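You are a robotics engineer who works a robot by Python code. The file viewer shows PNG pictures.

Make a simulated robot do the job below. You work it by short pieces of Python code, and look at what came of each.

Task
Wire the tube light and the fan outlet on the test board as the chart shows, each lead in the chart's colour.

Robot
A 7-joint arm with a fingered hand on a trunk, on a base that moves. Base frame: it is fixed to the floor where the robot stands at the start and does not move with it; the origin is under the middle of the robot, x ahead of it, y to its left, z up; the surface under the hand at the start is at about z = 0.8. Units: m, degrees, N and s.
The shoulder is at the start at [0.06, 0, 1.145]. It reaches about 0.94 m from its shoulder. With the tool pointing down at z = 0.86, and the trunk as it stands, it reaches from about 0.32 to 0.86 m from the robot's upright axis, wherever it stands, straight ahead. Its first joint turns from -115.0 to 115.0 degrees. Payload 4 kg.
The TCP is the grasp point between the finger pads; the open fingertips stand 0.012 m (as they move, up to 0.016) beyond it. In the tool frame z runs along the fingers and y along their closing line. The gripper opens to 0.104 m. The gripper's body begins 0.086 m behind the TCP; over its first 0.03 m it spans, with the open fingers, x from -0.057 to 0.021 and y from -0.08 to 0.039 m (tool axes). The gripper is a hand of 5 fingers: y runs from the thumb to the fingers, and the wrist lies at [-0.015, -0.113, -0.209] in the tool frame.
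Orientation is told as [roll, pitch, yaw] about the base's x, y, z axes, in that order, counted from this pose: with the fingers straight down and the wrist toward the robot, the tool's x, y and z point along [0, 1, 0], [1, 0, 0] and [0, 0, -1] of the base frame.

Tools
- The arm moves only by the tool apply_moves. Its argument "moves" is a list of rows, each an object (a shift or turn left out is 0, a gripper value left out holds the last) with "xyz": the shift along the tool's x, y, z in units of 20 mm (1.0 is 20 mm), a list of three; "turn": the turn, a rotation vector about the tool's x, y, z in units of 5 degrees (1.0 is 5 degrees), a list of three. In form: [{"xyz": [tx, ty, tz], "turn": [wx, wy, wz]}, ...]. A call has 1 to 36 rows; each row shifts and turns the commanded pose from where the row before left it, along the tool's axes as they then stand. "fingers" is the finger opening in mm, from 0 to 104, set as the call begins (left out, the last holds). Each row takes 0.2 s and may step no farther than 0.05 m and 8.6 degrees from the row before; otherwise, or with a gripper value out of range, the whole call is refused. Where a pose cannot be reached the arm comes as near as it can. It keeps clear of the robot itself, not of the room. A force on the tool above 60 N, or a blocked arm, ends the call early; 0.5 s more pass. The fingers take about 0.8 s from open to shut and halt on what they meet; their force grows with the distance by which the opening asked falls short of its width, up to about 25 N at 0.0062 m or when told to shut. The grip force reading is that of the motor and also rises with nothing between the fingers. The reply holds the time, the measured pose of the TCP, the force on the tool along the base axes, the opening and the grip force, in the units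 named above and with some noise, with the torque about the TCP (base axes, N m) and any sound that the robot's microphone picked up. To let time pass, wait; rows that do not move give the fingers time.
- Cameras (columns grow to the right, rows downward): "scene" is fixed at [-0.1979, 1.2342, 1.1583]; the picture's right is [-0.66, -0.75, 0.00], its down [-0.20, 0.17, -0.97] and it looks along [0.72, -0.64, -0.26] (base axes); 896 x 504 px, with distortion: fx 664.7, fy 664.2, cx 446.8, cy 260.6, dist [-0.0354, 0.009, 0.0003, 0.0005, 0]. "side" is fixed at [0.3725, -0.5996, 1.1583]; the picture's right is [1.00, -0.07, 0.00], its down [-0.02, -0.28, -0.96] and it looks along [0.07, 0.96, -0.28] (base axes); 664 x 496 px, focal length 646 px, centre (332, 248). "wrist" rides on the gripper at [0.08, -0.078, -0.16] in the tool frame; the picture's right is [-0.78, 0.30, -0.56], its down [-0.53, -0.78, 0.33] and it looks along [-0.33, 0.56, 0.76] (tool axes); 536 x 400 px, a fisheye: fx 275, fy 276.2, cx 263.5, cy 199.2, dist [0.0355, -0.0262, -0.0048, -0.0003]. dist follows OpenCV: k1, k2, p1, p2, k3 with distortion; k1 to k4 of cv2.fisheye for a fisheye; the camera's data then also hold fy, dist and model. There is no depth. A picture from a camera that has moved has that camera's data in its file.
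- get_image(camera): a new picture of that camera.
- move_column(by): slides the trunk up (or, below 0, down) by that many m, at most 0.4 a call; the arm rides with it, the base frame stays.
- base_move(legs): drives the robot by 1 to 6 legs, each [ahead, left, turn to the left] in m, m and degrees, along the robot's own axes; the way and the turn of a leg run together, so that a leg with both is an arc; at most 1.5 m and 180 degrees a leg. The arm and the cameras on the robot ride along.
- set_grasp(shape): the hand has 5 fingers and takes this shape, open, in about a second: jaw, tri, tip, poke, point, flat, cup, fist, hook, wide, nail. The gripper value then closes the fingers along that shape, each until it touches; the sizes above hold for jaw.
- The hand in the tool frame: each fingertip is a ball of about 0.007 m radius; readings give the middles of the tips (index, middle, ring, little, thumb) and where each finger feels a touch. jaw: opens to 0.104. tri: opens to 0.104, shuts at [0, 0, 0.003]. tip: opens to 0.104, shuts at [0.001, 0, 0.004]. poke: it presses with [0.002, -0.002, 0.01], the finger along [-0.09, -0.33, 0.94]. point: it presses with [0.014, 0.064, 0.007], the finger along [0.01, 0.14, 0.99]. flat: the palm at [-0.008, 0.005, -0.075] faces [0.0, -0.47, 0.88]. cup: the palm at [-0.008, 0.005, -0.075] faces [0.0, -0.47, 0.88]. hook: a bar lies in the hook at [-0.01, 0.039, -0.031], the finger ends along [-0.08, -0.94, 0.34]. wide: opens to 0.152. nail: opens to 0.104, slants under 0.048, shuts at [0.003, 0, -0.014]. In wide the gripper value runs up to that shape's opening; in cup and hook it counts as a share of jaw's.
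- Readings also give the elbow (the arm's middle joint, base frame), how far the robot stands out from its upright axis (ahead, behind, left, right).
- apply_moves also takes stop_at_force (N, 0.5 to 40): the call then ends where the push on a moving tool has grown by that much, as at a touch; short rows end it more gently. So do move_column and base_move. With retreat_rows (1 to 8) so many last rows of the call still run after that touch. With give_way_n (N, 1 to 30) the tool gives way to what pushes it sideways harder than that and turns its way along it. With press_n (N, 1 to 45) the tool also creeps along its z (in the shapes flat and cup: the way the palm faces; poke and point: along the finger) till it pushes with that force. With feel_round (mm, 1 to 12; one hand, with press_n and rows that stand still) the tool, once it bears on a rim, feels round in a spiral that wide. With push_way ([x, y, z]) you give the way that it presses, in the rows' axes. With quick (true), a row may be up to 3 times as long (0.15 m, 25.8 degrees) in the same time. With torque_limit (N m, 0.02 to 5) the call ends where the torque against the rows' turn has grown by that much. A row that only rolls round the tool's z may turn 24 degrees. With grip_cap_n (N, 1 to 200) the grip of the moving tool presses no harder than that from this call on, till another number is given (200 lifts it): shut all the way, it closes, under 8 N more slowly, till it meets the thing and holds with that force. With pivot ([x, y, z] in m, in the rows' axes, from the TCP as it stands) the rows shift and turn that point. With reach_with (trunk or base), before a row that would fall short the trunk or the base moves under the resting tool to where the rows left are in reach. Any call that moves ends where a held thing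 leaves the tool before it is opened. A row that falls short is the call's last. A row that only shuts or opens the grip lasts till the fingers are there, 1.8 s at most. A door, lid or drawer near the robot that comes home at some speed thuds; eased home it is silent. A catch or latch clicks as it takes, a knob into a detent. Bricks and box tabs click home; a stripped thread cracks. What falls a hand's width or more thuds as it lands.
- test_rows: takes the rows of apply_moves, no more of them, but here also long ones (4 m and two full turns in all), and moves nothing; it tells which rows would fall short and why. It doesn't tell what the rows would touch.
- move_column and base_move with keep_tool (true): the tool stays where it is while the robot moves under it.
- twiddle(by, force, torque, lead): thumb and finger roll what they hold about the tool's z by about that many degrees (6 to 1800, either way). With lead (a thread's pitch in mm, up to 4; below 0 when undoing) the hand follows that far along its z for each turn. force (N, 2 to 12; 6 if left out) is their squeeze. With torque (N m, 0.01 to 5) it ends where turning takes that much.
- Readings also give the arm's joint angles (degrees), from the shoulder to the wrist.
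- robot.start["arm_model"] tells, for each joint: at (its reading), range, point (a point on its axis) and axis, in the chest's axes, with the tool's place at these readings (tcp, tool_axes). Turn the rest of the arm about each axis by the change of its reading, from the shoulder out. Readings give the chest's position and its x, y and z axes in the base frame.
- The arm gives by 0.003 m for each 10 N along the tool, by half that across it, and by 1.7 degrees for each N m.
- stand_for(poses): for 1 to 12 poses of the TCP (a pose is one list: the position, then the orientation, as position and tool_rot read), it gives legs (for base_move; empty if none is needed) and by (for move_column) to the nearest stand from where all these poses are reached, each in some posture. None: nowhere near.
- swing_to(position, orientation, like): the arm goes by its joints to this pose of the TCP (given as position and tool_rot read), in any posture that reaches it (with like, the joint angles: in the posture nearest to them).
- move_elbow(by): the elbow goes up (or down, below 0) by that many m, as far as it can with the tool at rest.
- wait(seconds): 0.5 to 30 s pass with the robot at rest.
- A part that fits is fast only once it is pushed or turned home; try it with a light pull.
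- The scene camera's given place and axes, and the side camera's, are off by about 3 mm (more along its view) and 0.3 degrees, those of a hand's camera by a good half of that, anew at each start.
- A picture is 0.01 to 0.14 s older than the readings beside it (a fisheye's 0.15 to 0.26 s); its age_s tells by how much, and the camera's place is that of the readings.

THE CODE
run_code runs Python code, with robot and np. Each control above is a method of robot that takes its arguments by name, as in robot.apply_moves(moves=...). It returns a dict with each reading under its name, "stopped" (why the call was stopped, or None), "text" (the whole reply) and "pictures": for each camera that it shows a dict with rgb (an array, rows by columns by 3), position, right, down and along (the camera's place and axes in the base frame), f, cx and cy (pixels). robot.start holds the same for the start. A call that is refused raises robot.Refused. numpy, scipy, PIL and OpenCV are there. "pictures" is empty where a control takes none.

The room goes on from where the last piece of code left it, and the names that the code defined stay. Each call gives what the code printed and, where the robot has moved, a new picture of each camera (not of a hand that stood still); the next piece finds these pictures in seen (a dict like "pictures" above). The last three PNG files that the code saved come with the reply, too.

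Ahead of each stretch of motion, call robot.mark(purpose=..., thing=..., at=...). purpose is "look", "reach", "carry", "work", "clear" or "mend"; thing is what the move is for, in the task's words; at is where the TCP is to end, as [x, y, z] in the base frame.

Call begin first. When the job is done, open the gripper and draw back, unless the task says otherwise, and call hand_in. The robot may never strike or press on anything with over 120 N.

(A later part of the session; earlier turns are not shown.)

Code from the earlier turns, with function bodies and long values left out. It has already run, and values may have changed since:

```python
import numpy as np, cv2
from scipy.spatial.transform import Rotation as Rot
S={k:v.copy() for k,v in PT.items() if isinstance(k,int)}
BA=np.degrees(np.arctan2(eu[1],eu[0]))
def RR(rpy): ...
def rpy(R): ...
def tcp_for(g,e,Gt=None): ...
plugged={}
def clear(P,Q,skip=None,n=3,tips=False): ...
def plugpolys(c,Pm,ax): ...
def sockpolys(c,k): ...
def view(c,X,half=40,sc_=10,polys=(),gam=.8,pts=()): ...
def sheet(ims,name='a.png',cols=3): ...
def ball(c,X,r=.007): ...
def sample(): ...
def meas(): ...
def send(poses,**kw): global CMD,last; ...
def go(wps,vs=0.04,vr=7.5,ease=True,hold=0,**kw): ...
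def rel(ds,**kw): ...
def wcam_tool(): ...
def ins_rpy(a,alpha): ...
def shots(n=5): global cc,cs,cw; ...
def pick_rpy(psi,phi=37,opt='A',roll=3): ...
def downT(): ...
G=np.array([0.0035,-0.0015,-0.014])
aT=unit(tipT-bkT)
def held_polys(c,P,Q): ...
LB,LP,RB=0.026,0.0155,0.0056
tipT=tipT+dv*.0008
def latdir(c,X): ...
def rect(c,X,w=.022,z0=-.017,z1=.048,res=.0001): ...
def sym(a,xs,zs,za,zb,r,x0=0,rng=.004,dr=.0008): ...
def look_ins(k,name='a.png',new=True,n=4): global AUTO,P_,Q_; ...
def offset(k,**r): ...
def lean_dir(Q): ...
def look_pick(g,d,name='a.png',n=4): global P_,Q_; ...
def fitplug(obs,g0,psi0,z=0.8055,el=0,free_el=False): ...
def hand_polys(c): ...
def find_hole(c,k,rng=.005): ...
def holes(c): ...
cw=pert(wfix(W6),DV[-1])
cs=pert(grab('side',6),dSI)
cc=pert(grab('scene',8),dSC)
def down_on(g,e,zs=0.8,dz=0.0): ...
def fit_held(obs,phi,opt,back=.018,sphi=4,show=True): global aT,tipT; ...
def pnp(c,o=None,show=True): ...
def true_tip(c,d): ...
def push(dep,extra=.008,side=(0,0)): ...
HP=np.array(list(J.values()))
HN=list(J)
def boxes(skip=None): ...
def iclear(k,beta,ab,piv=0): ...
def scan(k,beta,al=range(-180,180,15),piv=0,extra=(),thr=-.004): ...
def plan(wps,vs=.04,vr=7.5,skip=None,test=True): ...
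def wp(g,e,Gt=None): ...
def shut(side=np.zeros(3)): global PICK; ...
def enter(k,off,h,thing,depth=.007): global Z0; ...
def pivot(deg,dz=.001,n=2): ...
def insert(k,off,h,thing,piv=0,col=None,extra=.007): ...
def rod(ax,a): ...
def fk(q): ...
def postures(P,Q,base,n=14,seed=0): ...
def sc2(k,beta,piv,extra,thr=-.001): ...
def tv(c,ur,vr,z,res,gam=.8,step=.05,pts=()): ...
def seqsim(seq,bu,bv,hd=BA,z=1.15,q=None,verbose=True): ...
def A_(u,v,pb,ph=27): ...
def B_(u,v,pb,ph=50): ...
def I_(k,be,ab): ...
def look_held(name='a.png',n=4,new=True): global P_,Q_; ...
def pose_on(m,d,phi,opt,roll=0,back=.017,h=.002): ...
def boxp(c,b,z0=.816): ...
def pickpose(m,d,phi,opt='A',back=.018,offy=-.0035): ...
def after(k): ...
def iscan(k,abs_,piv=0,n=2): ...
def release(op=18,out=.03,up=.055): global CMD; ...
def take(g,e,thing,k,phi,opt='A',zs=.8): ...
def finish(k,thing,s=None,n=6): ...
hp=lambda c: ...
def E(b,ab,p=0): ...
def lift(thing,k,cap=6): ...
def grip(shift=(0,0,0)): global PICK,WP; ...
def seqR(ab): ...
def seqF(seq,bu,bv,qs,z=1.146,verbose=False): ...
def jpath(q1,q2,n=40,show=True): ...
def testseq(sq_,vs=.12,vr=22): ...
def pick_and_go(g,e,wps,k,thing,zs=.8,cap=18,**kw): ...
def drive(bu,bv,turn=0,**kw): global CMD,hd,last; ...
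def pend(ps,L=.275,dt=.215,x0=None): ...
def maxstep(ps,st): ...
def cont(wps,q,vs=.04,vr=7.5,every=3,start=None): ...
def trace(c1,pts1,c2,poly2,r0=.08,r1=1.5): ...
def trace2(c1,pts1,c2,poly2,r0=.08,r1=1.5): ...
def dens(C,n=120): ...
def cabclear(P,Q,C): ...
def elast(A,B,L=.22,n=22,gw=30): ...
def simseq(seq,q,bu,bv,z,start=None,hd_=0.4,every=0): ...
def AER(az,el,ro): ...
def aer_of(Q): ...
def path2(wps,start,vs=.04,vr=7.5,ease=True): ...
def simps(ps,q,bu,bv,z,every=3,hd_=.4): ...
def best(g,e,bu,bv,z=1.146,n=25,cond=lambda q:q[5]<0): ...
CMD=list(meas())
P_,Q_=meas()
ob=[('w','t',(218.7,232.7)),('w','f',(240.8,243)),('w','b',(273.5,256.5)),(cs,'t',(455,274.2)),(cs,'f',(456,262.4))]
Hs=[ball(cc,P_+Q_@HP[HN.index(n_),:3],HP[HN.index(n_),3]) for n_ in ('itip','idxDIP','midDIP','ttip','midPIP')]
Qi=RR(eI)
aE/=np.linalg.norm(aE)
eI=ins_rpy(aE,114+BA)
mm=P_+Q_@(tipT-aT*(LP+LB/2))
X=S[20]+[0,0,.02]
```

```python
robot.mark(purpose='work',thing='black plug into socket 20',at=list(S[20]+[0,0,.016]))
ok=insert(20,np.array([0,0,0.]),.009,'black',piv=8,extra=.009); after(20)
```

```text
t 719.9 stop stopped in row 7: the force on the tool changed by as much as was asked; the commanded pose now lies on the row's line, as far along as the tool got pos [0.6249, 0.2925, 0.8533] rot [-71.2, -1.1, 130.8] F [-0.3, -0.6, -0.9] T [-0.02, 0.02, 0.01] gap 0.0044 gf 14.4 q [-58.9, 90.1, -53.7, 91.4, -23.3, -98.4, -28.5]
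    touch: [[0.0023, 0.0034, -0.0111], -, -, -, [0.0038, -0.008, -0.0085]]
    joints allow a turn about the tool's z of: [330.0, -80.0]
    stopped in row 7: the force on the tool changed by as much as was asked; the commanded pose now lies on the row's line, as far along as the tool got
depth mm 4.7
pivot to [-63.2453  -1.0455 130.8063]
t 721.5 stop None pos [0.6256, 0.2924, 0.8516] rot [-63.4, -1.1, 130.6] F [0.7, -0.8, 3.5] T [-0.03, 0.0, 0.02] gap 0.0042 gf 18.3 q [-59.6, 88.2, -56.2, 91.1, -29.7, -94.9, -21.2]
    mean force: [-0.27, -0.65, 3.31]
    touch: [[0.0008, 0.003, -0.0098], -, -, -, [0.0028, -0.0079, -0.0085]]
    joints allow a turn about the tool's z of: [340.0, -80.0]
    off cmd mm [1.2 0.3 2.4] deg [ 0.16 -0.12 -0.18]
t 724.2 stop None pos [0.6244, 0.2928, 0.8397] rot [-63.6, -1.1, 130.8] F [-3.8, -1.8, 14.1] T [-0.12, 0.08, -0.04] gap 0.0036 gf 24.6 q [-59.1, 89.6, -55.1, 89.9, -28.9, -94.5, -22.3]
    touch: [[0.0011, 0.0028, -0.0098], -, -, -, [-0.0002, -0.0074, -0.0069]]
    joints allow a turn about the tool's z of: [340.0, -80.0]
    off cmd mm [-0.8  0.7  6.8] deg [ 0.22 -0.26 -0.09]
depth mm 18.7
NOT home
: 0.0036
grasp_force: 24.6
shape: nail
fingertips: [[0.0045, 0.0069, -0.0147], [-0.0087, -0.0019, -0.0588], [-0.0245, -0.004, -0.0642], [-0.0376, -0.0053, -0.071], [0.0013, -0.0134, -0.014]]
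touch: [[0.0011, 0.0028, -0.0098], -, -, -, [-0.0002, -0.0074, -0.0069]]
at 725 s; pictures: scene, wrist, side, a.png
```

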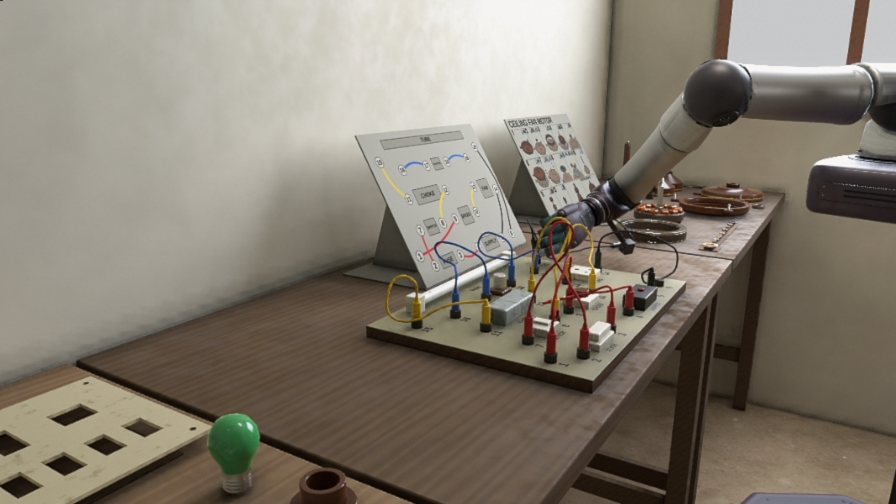

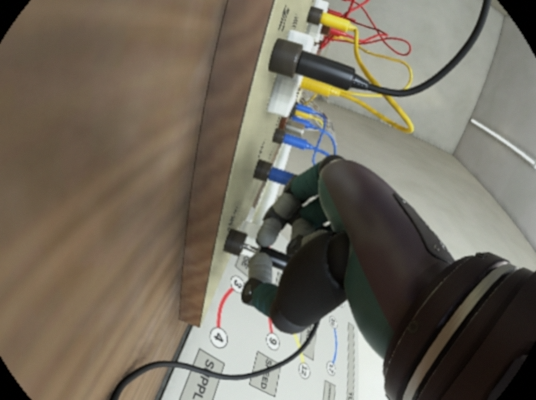

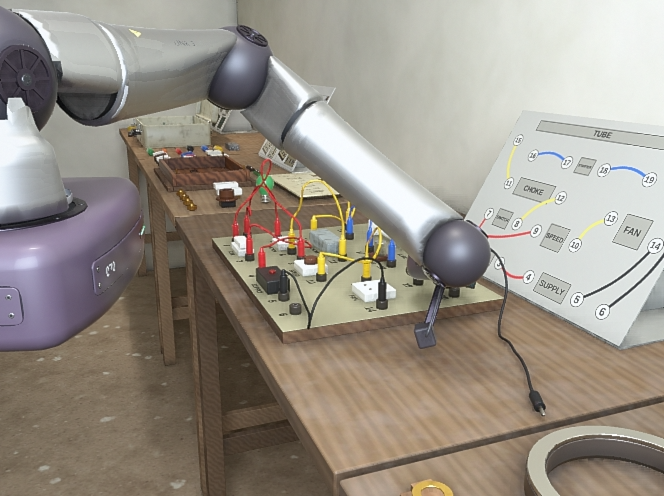

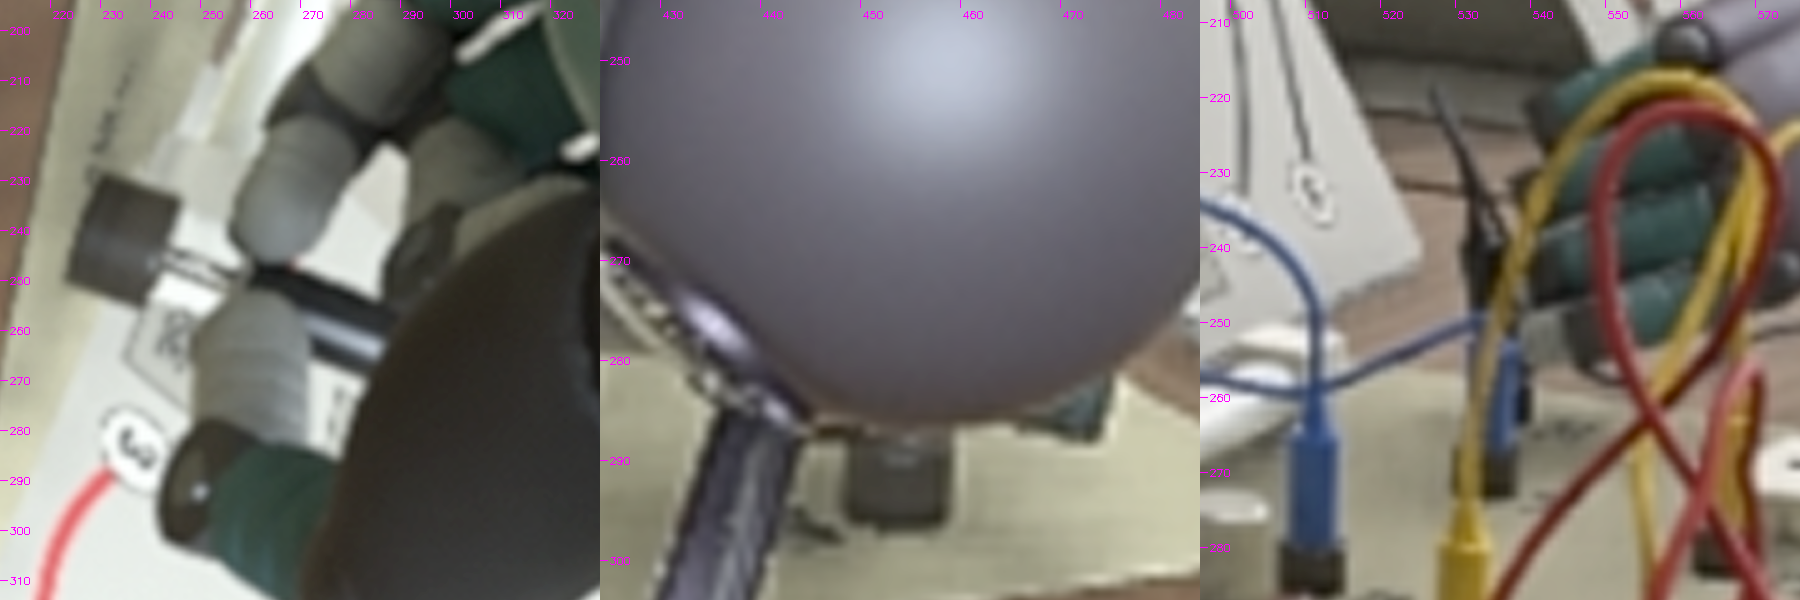

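```python
robot.mark(purpose='mend',thing='black plug jammed tilted in socket 20',at=list(S[20]+[0,0,.012]))
rel([[-.001,-.0006,.003],[-.0014,-.001,.0005],[-.0011,-.0009,0],[0,0,0],[0,0,0]])
shots(1); shots(2); P_,Q_=meas()
sheet([view(cw,S[20]+[0,0,.015],42,9,gam=.55),view(cc,S[20]+[0,0,.03],26,14.5,gam=.6,polys=sockpolys(cc,20))],'b.png')
```

```text
t 725.9 stop None pos [0.6228, 0.2903, 0.8401] rot [-63.5, -1.0, 130.6] F [-0.1, -0.7, 5.1] T [-0.05, -0.02, -0.03] gap 0.0014 gf 25.6 q [-59.3, 89.3, -55.1, 90.8, -29.1, -94.9, -22.5]
    mean force: [0.45, -0.96, 5.68]
    touch: [[0.0004, 0.0032, -0.0091], -, -, -, [0.0004, -0.0085, -0.0055]]
    joints allow a turn about the tool's z of: [340.0, -80.0]
    off cmd mm [1.6 1.  4. ] deg [ 0.14 -0.24 -0.19]
at 727 s; pictures: scene, wrist, side, b.png
```

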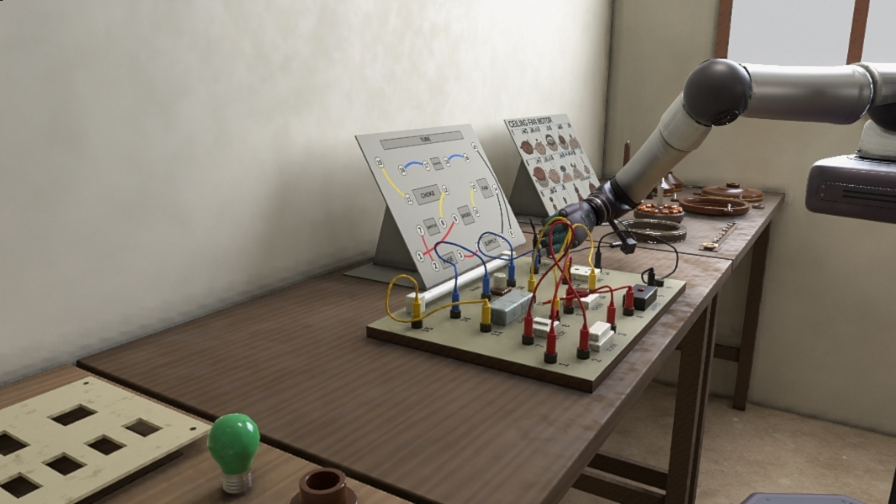

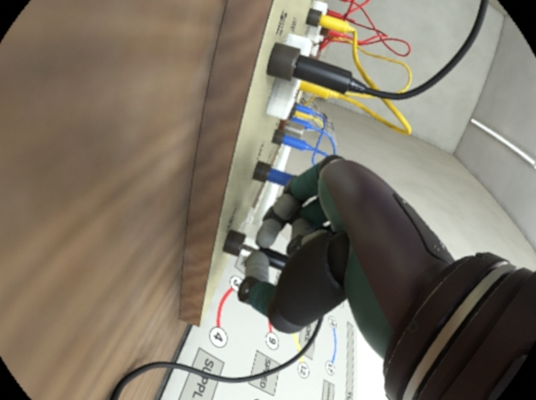

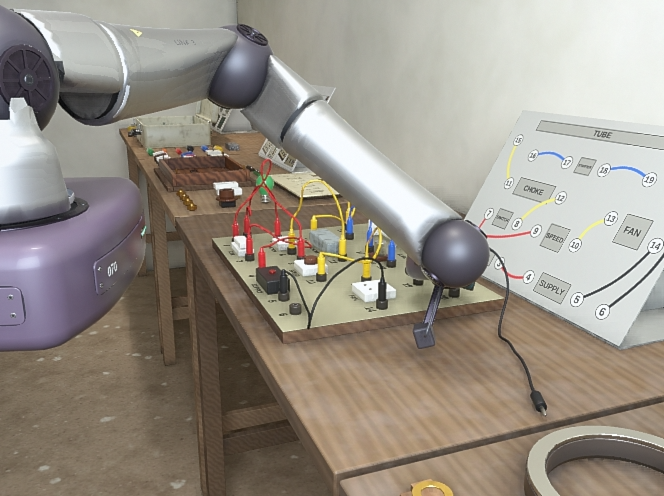

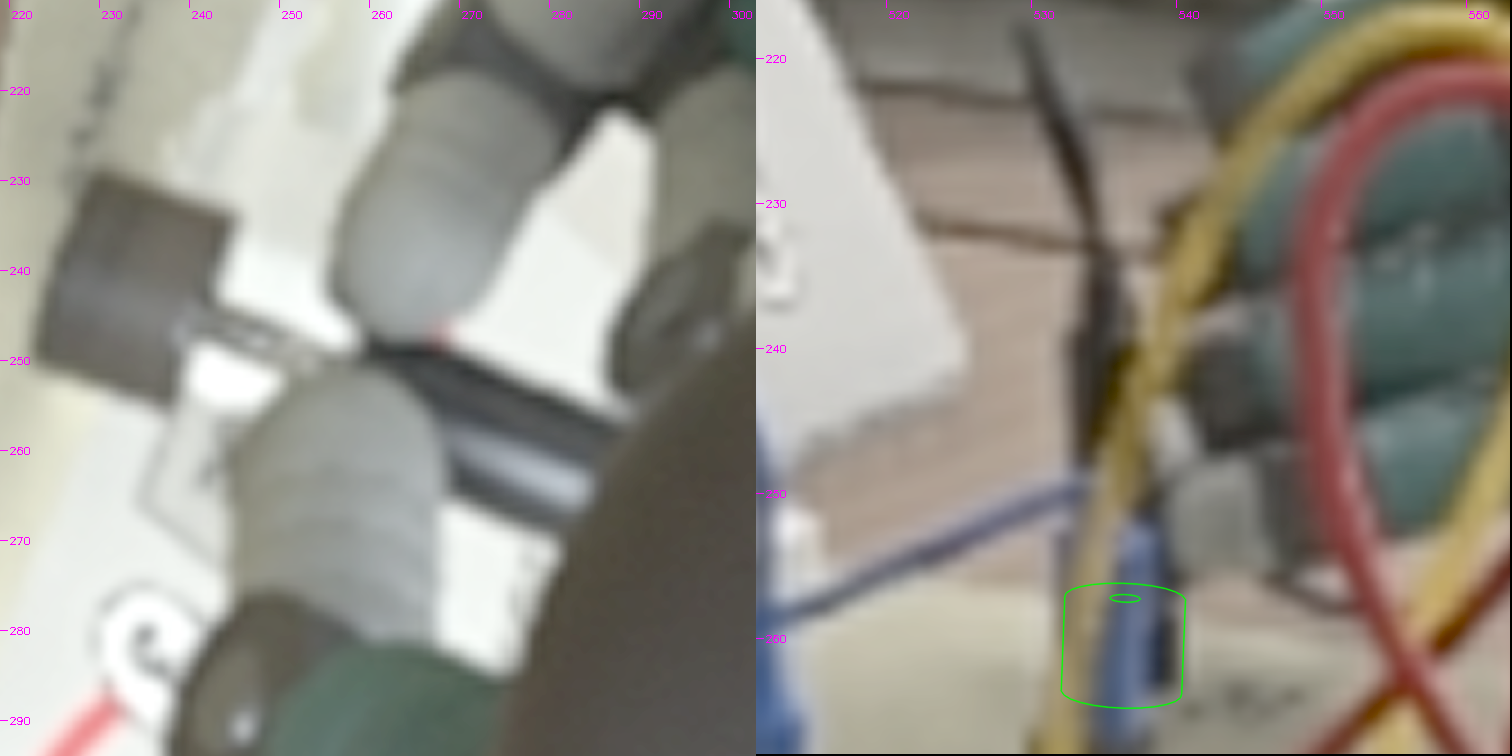

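```python
rel([[0,0,.0015],[0,0,.0012]],fingers=0,grip_cap_n=2)
yv=CMD[1][:,1]; fw=-lean_dir(CMD[1])
rel([[0,0,0],-yv*.001+[0,0,.001],-yv*.002+[0,0,.003],-yv*.002+fw*.002+[0,0,.006],fw*.001+[0,0,.004]],fingers=34)
shots(1); shots(2); P_,Q_=meas()
sheet([view(cw,S[20]+[0,0,.015],50,8,gam=.55),view(cc,S[20]+[0,0,.03],30,13.3,gam=.6,polys=sockpolys(cc,20))],'a.png')
```

```text
t 728.5 stop None pos [0.6215, 0.2901, 0.8404] rot [-63.4, -1.0, 130.6] F [-1.6, -0.8, -2.1] T [0.0, -0.02, 0.02] gap 0.0039 gf 3.0 q [-59.3, 89.2, -55.0, 91.0, -29.1, -95.0, -22.6]
    touch: [[0.0022, 0.0016, -0.0099], -, -, -, [-0.0001, -0.0082, -0.0071]]
    joints allow a turn about the tool's z of: [340.0, -80.0]
    off cmd mm [-0.5 -0.1  0.5] deg [ 0.09 -0.13 -0.2 ]
t 731.0 stop None pos [0.6282, 0.2887, 0.8535] rot [-63.5, -1.1, 130.7] F [-0.2, -1.1, 0.0] T [-0.02, 0.0, -0.02] gap 0.0342 gf 0.0 q [-58.9, 87.9, -56.1, 91.1, -30.4, -95.3, -21.5]
    joints allow a turn about the tool's z of: [350.0, -80.0]
    off cmd mm [0.9 0.4 0.4] deg [ 0.19 -0.18 -0.12]
at 731 s; pictures: scene, wrist, side, a.png
```

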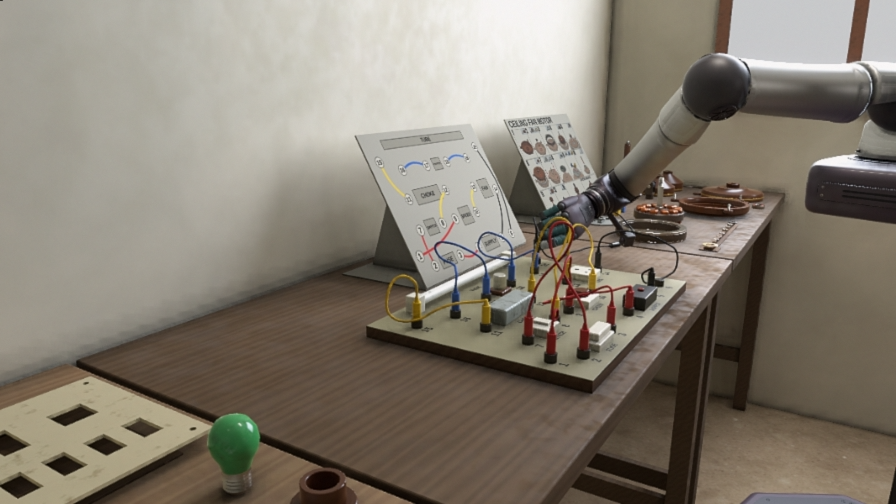

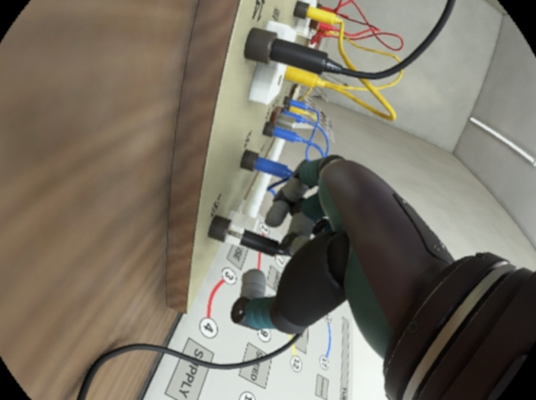

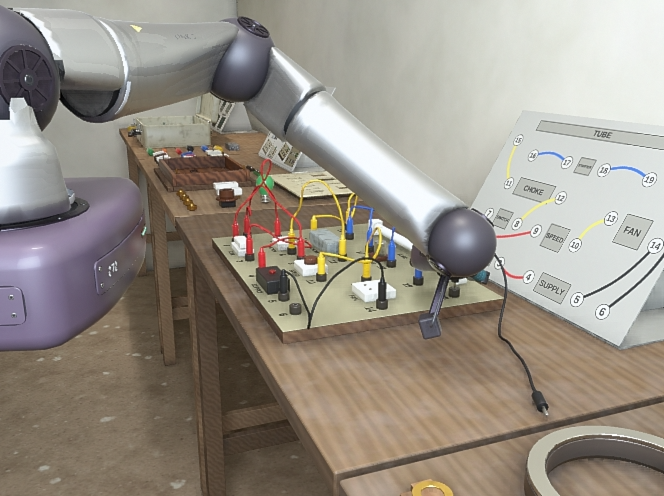

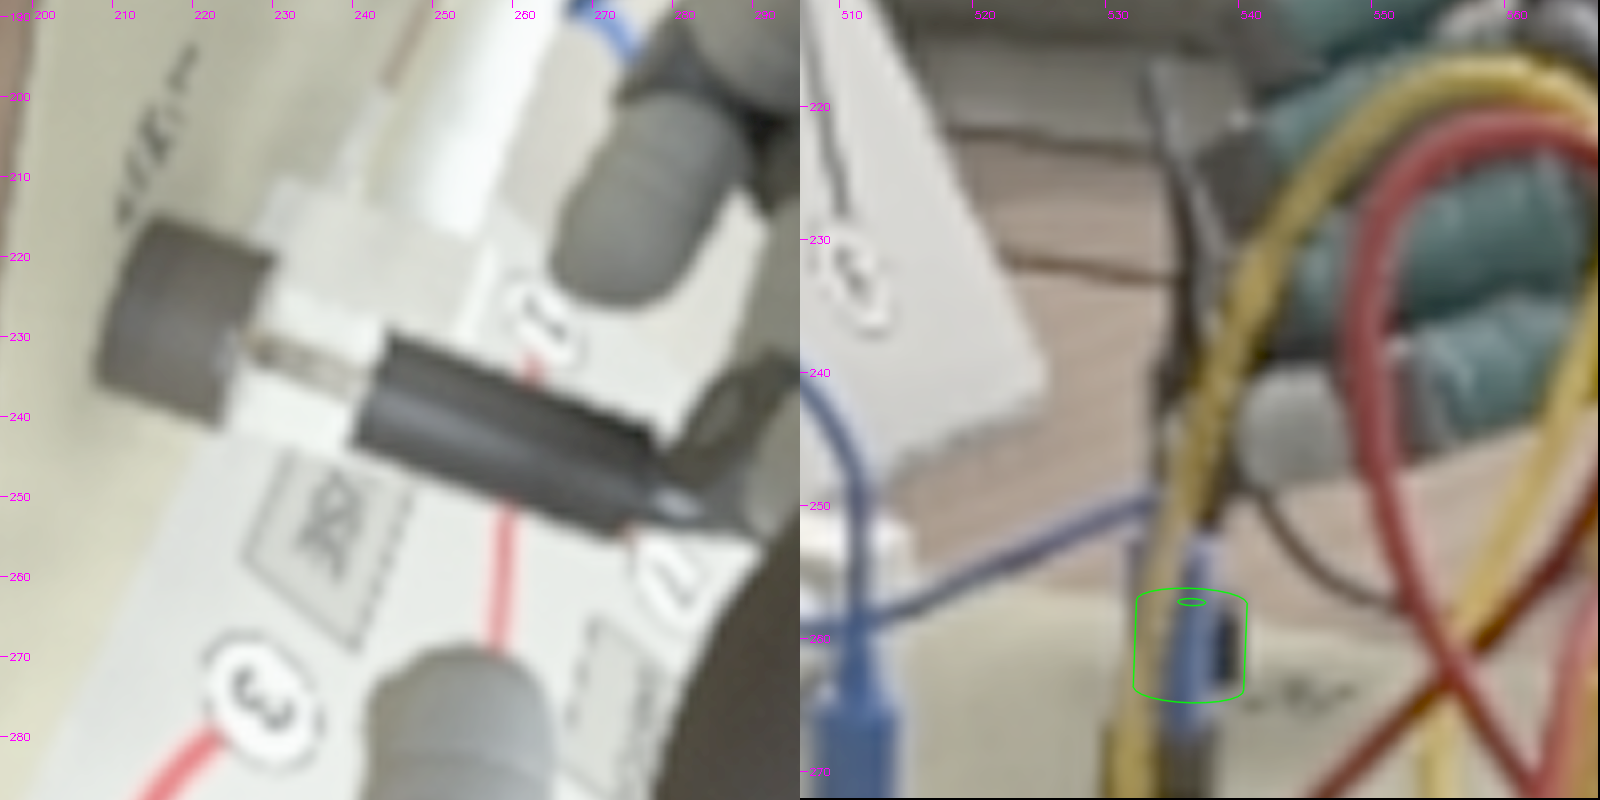

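```python
gNow=P_+Q_@G; gW=S[20]+[0,0,.0305]-fw*.0012-np.array([.0004,.0007,0])+yv*.0007; print((gW-gNow)*1000, fw, (gNow-S[20])*1000)
dlt=gW-gNow
rel([dlt*.6,dlt*.4],fingers=17,grip_cap_n=5)
shots(1); P_,Q_=meas(); print((P_+Q_@G-S[20])*1000)
sheet([view(cw,S[20]+[0,0,.025],42,9,gam=.55),view(cc,S[20]+[0,0,.03],22,17,gam=.6,polys=sockpolys(cc,20))],'b.png')
```

```text
[-1.8799  4.6905  2.5363] [ 0.7509  0.6604 -0.    ] [ 0.1214 -5.6532 27.9764]
t 731.9 stop None pos [0.6253, 0.2937, 0.8559] rot [-63.5, -1.1, 130.7] F [-0.4, 0.7, -0.1] T [-0.02, -0.03, 0.03] gap 0.0201 gf 1.3 q [-59.6, 87.4, -56.1, 91.4, -30.4, -94.8, -21.3]
    joints allow a turn about the tool's z of: [350.0, -80.0]
    off cmd mm [-0.3  1.   1. ] deg [ 0.16 -0.09 -0.06]
[-2.5304 -0.1076 31.2757]
at 732 s; pictures: scene, wrist, side, b.png
```

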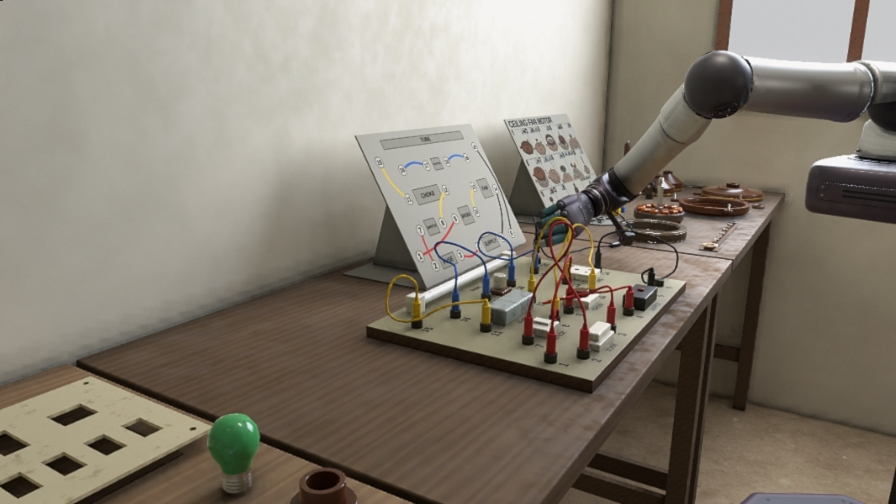

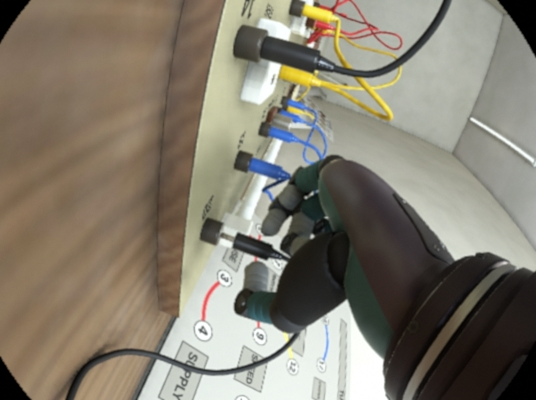

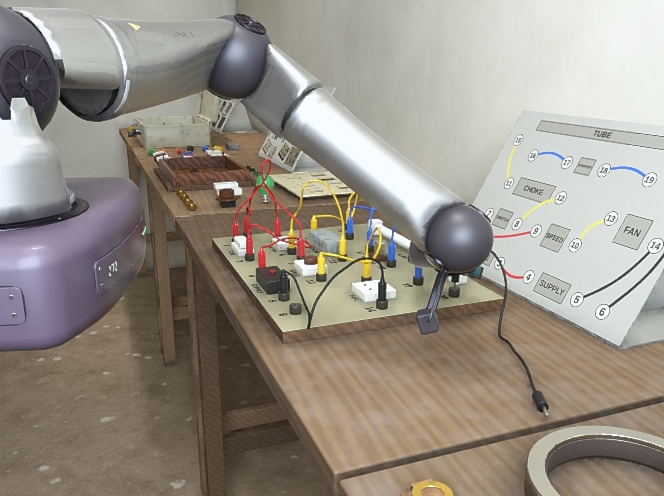

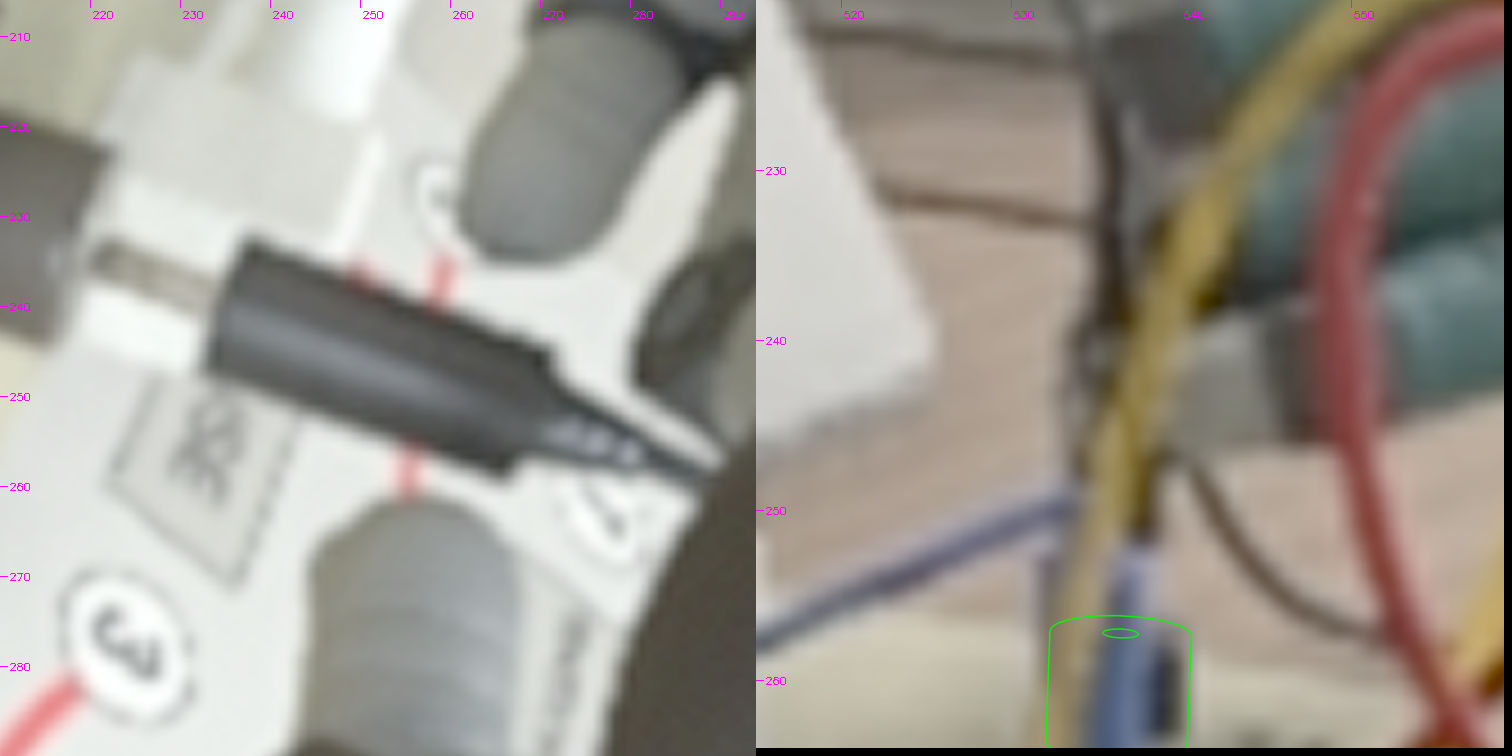

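```python
robot.mark(purpose='work',thing='black plug into socket 20',at=list(S[20]+[0,0,.016]))
rel([[0,0,-.0012],[0,0,0],[0,0,0],[0,0,0]],fingers=0,grip_cap_n=10)
shots(1); P_,Q_=meas(); print((P_+Q_@G-S[20])*1000)
sheet([view(cw,S[20]+[0,0,.025],42,9,gam=.55),view(cc,S[20]+[0,0,.03],22,17,gam=.6,polys=sockpolys(cc,20))],'a.png')
```

```text
t 733.4 stop None pos [0.625, 0.2918, 0.8553] rot [-63.5, -1.1, 130.7] F [0.1, 0.2, -1.0] T [-0.01, -0.02, 0.04] gap 0.0056 gf 10.3 q [-59.5, 87.5, -56.0, 91.4, -30.3, -94.9, -21.4]
    mean force: [-0.26, 0.13, 0.14]
    touch: [[0.0035, 0.0038, -0.0119], -, -, -, [0.0022, -0.0085, -0.0132]]
    joints allow a turn about the tool's z of: [350.0, -80.0]
    off cmd mm [ 0.2 -1.2  0.9] deg [ 0.06 -0.04 -0.04]
[-2.1489 -1.8201 30.4533]
at 733 s; pictures: scene, wrist, side, a.png
```

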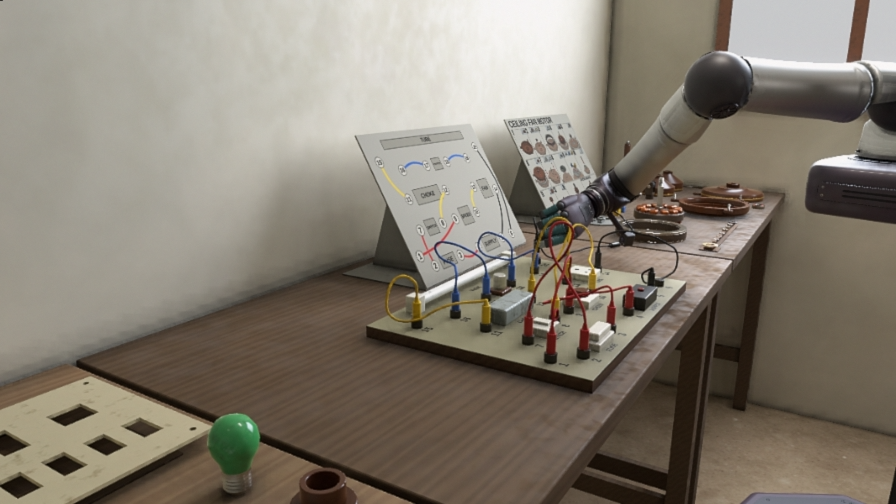

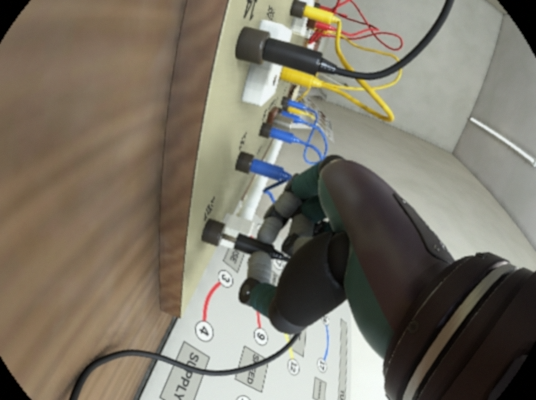

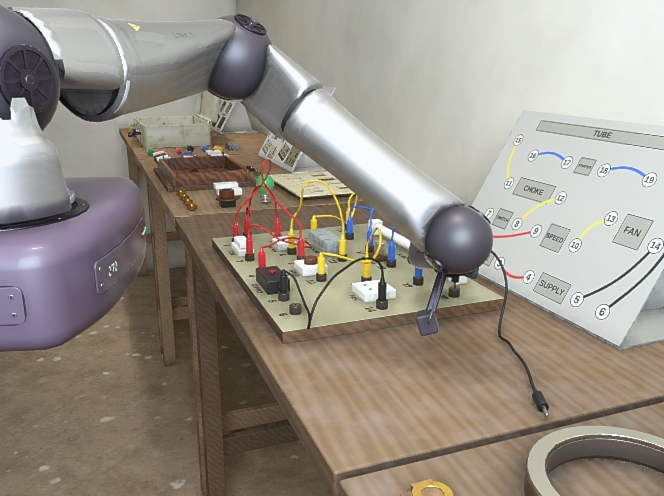

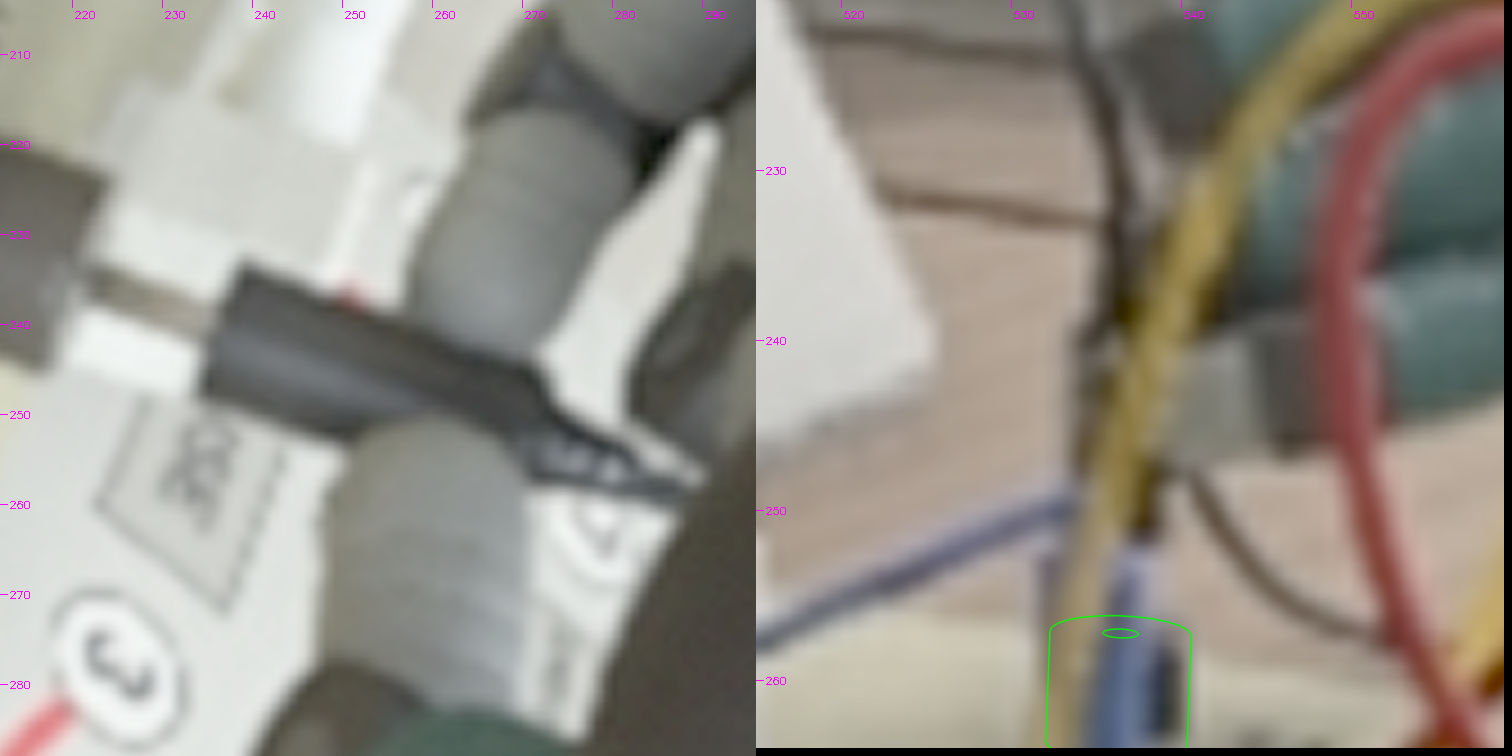

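```python
Z0=meas()[0][2]+.0042
r=rel([-fw*.0007]+[[0,0,-.002]]*5+[[0,0,0]],fingers=0,grip_cap_n=200,stop_at_force=14)
print('depth %.1f'%((Z0-meas()[0][2])*1000))
shots(1); P_,Q_=meas()
sheet([view(cw,S[20]+[0,0,.02],42,9,gam=.55),view(cc,S[20]+[0,0,.03],22,17,gam=.6,polys=sockpolys(cc,20))],'b.png')
```

```text
t 735.0 stop None pos [0.6242, 0.2929, 0.8491] rot [-63.5, -1.1, 130.8] F [-0.1, 0.4, 7.7] T [-0.02, 0.05, 0.01] gap 0.0039 gf 25.3 q [-59.6, 88.9, -55.9, 90.8, -29.0, -95.1, -21.6]
    touch: [[0.0035, 0.0032, -0.0115], -, -, -, [0.002, -0.0066, -0.0116]]
    joints allow a turn about the tool's z of: [340.0, -80.0]
    off cmd mm [-0.7 -0.1  3.7] deg [ 0.07 -0.02  0.03]
depth 11.0
at 735 s; pictures: scene, wrist, side, b.png
```

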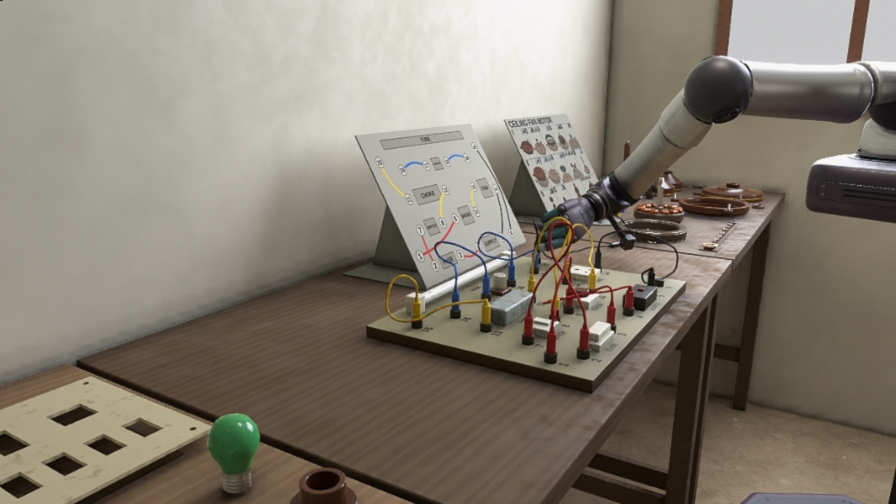

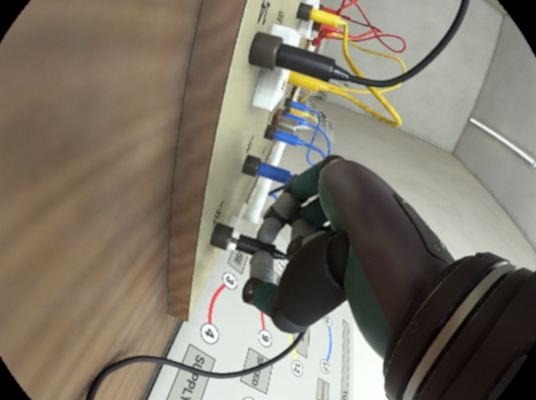

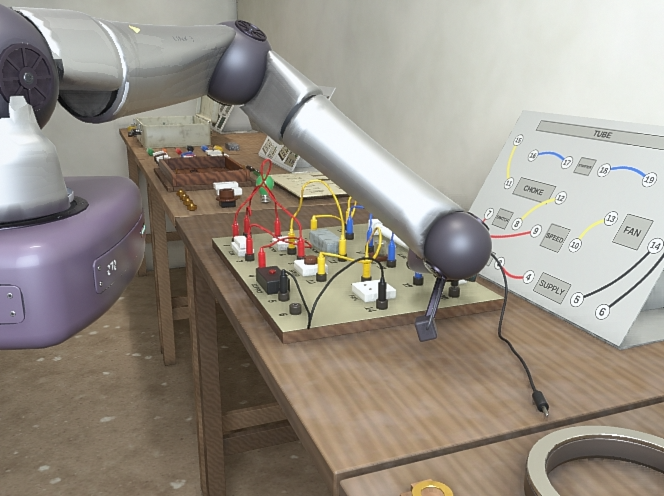

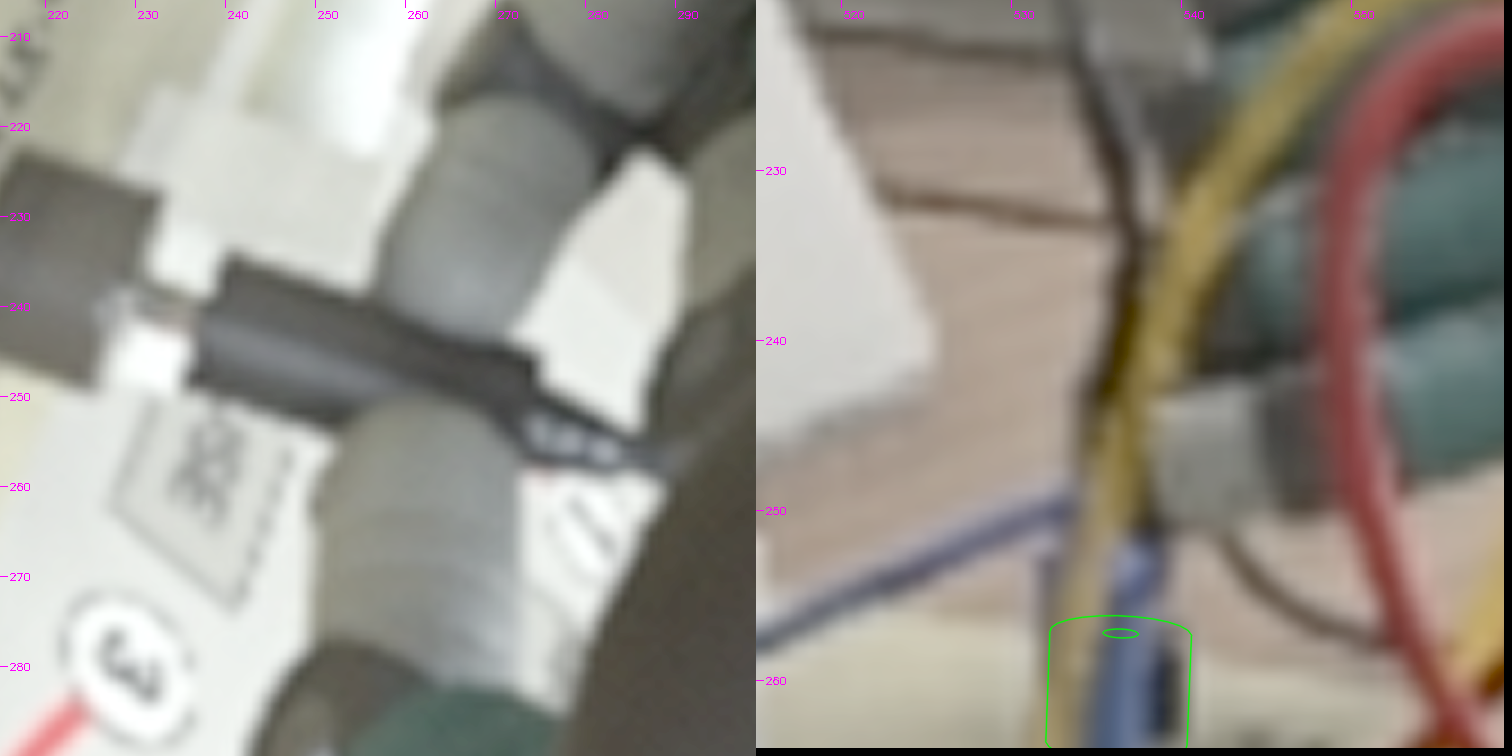

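```python
r=rel([[0,0,-.002]]*7+[[0,0,0]],fingers=0,grip_cap_n=200,stop_at_force=10)
print('depth %.1f'%((Z0-meas()[0][2])*1000))
if 'snap' in r['text']: plugged[20]='black'; print('SNAP')
after(20)
```

```text
t 737.0 stop stopped in row 7: the force on the tool changed by as much as was asked; the commanded pose now lies on the row's line, as far along as the tool got pos [0.6244, 0.2926, 0.8436] rot [-63.7, -1.1, 130.9] F [-1.1, -0.6, 3.1] T [0.01, 0.07, 0.0] gap 0.0045 gf 24.9 q [-59.3, 89.4, -55.4, 90.3, -28.8, -94.9, -22.2]
    touch: [[0.0029, 0.0044, -0.0106], -, -, -, [0.0026, -0.0074, -0.0116]]
    joints allow a turn about the tool's z of: [340.0, -80.0]
    heard: snap
    stopped in row 7: the force on the tool changed by as much as was asked; the commanded pose now lies on the row's line, as far along as the tool got
depth 17.4
SNAP
: 0.0045
grasp_force: 24.9
shape: nail
fingertips: [[0.0038, 0.0075, -0.0135], [-0.009, -0.0033, -0.0586], [-0.0248, -0.0055, -0.0657], [-0.0372, -0.006, -0.0705], [0.0013, -0.012, -0.0161]]
touch: [[0.0029, 0.0044, -0.0106], -, -, -, [0.0026, -0.0074, -0.0116]]
at 737 s; pictures: scene, wrist, side, a.png
```

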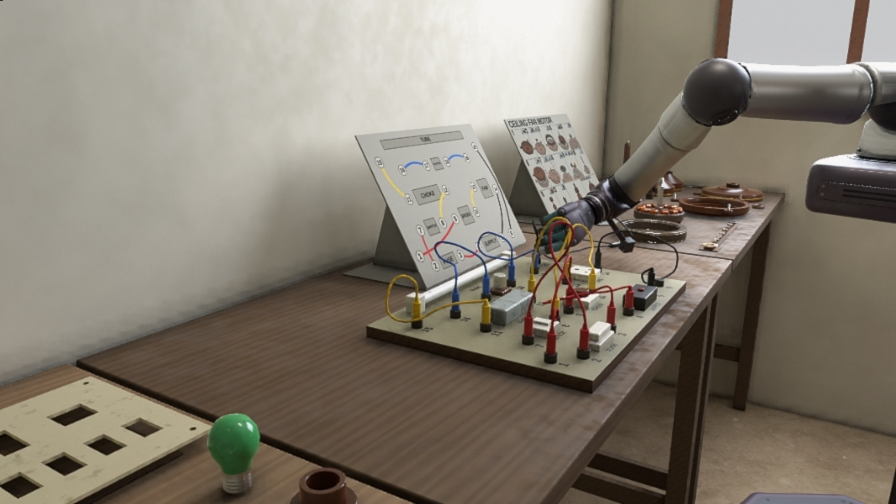

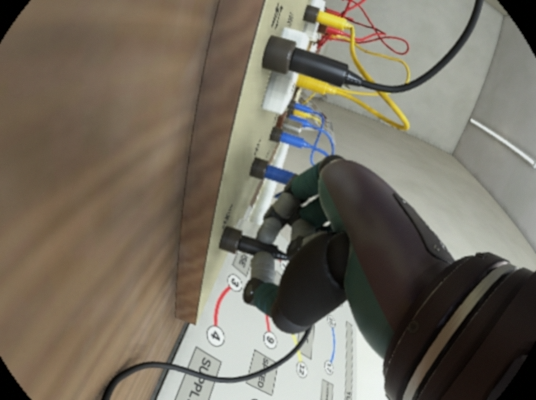

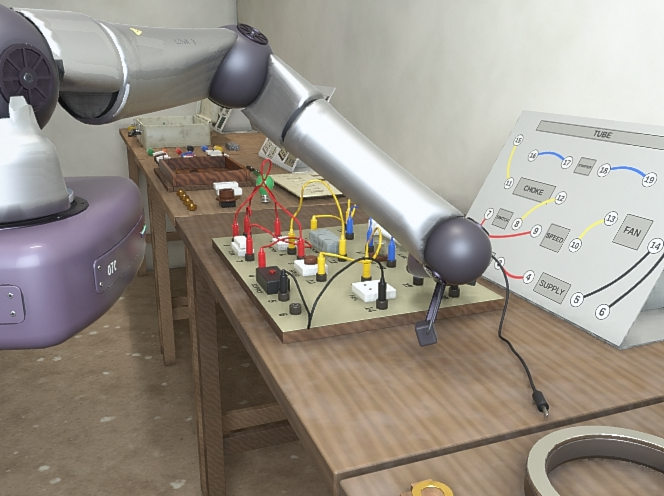

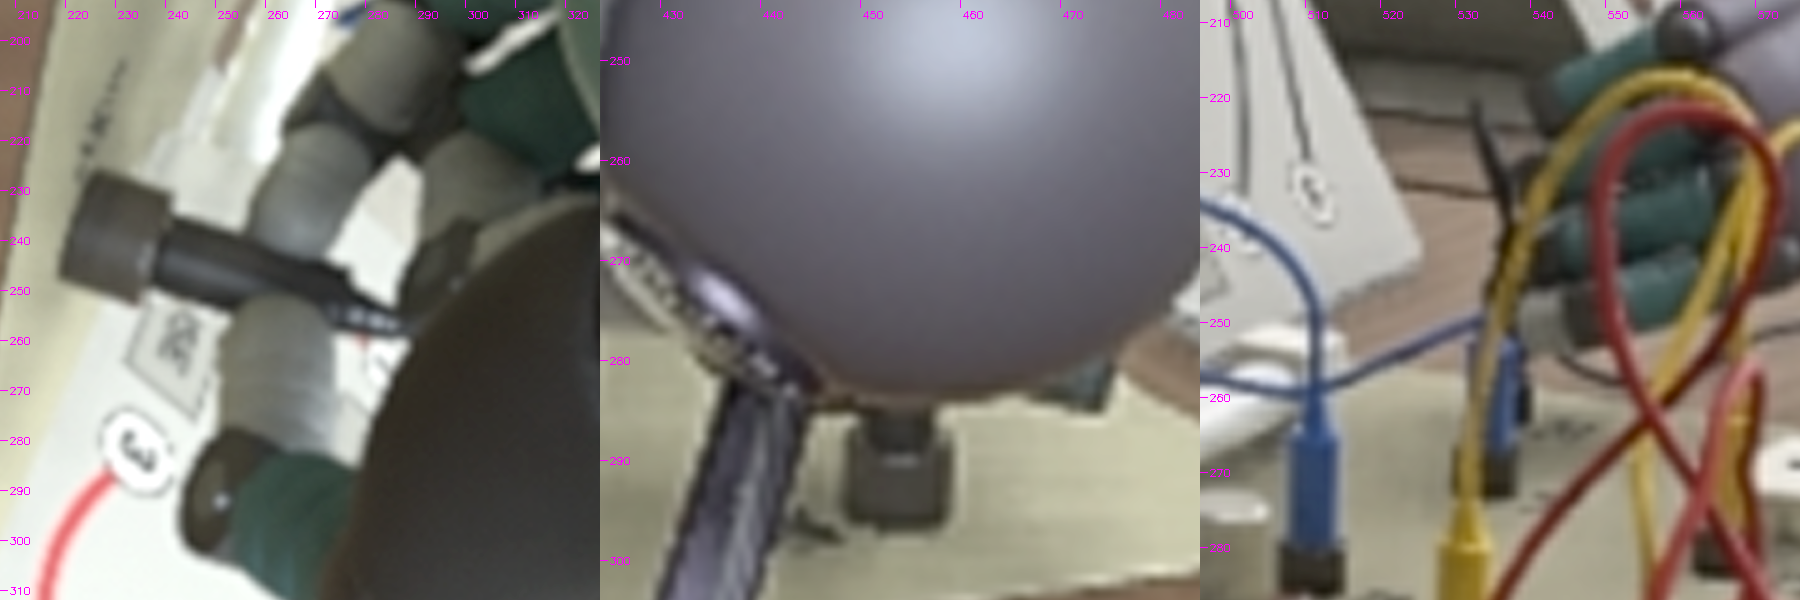

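```python
release(op=21,out=.05,up=.05)
shots(1); shots(3)
sheet([view(cs,(540,398),28,12,gam=.6),view(cc,(620,242),28,12,gam=.6)],'b.png')
```

```text
t 740.0 stop None pos [0.5856, 0.2592, 0.8938] rot [-63.3, -1.0, 130.8] F [0.0, 0.6, 0.4] T [-0.01, 0.01, 0.0] gap 0.0209 gf 0.0 q [-62.9, 83.1, -58.8, 103.9, -33.2, -102.3, -23.4]
    joints allow a turn about the tool's z of: [350.0, -90.0]
    off cmd mm [-0.8 -0.7 -0.2] deg [-0.33  0.33 -0.09]
at 740 s; pictures: scene, wrist, side, b.png
```

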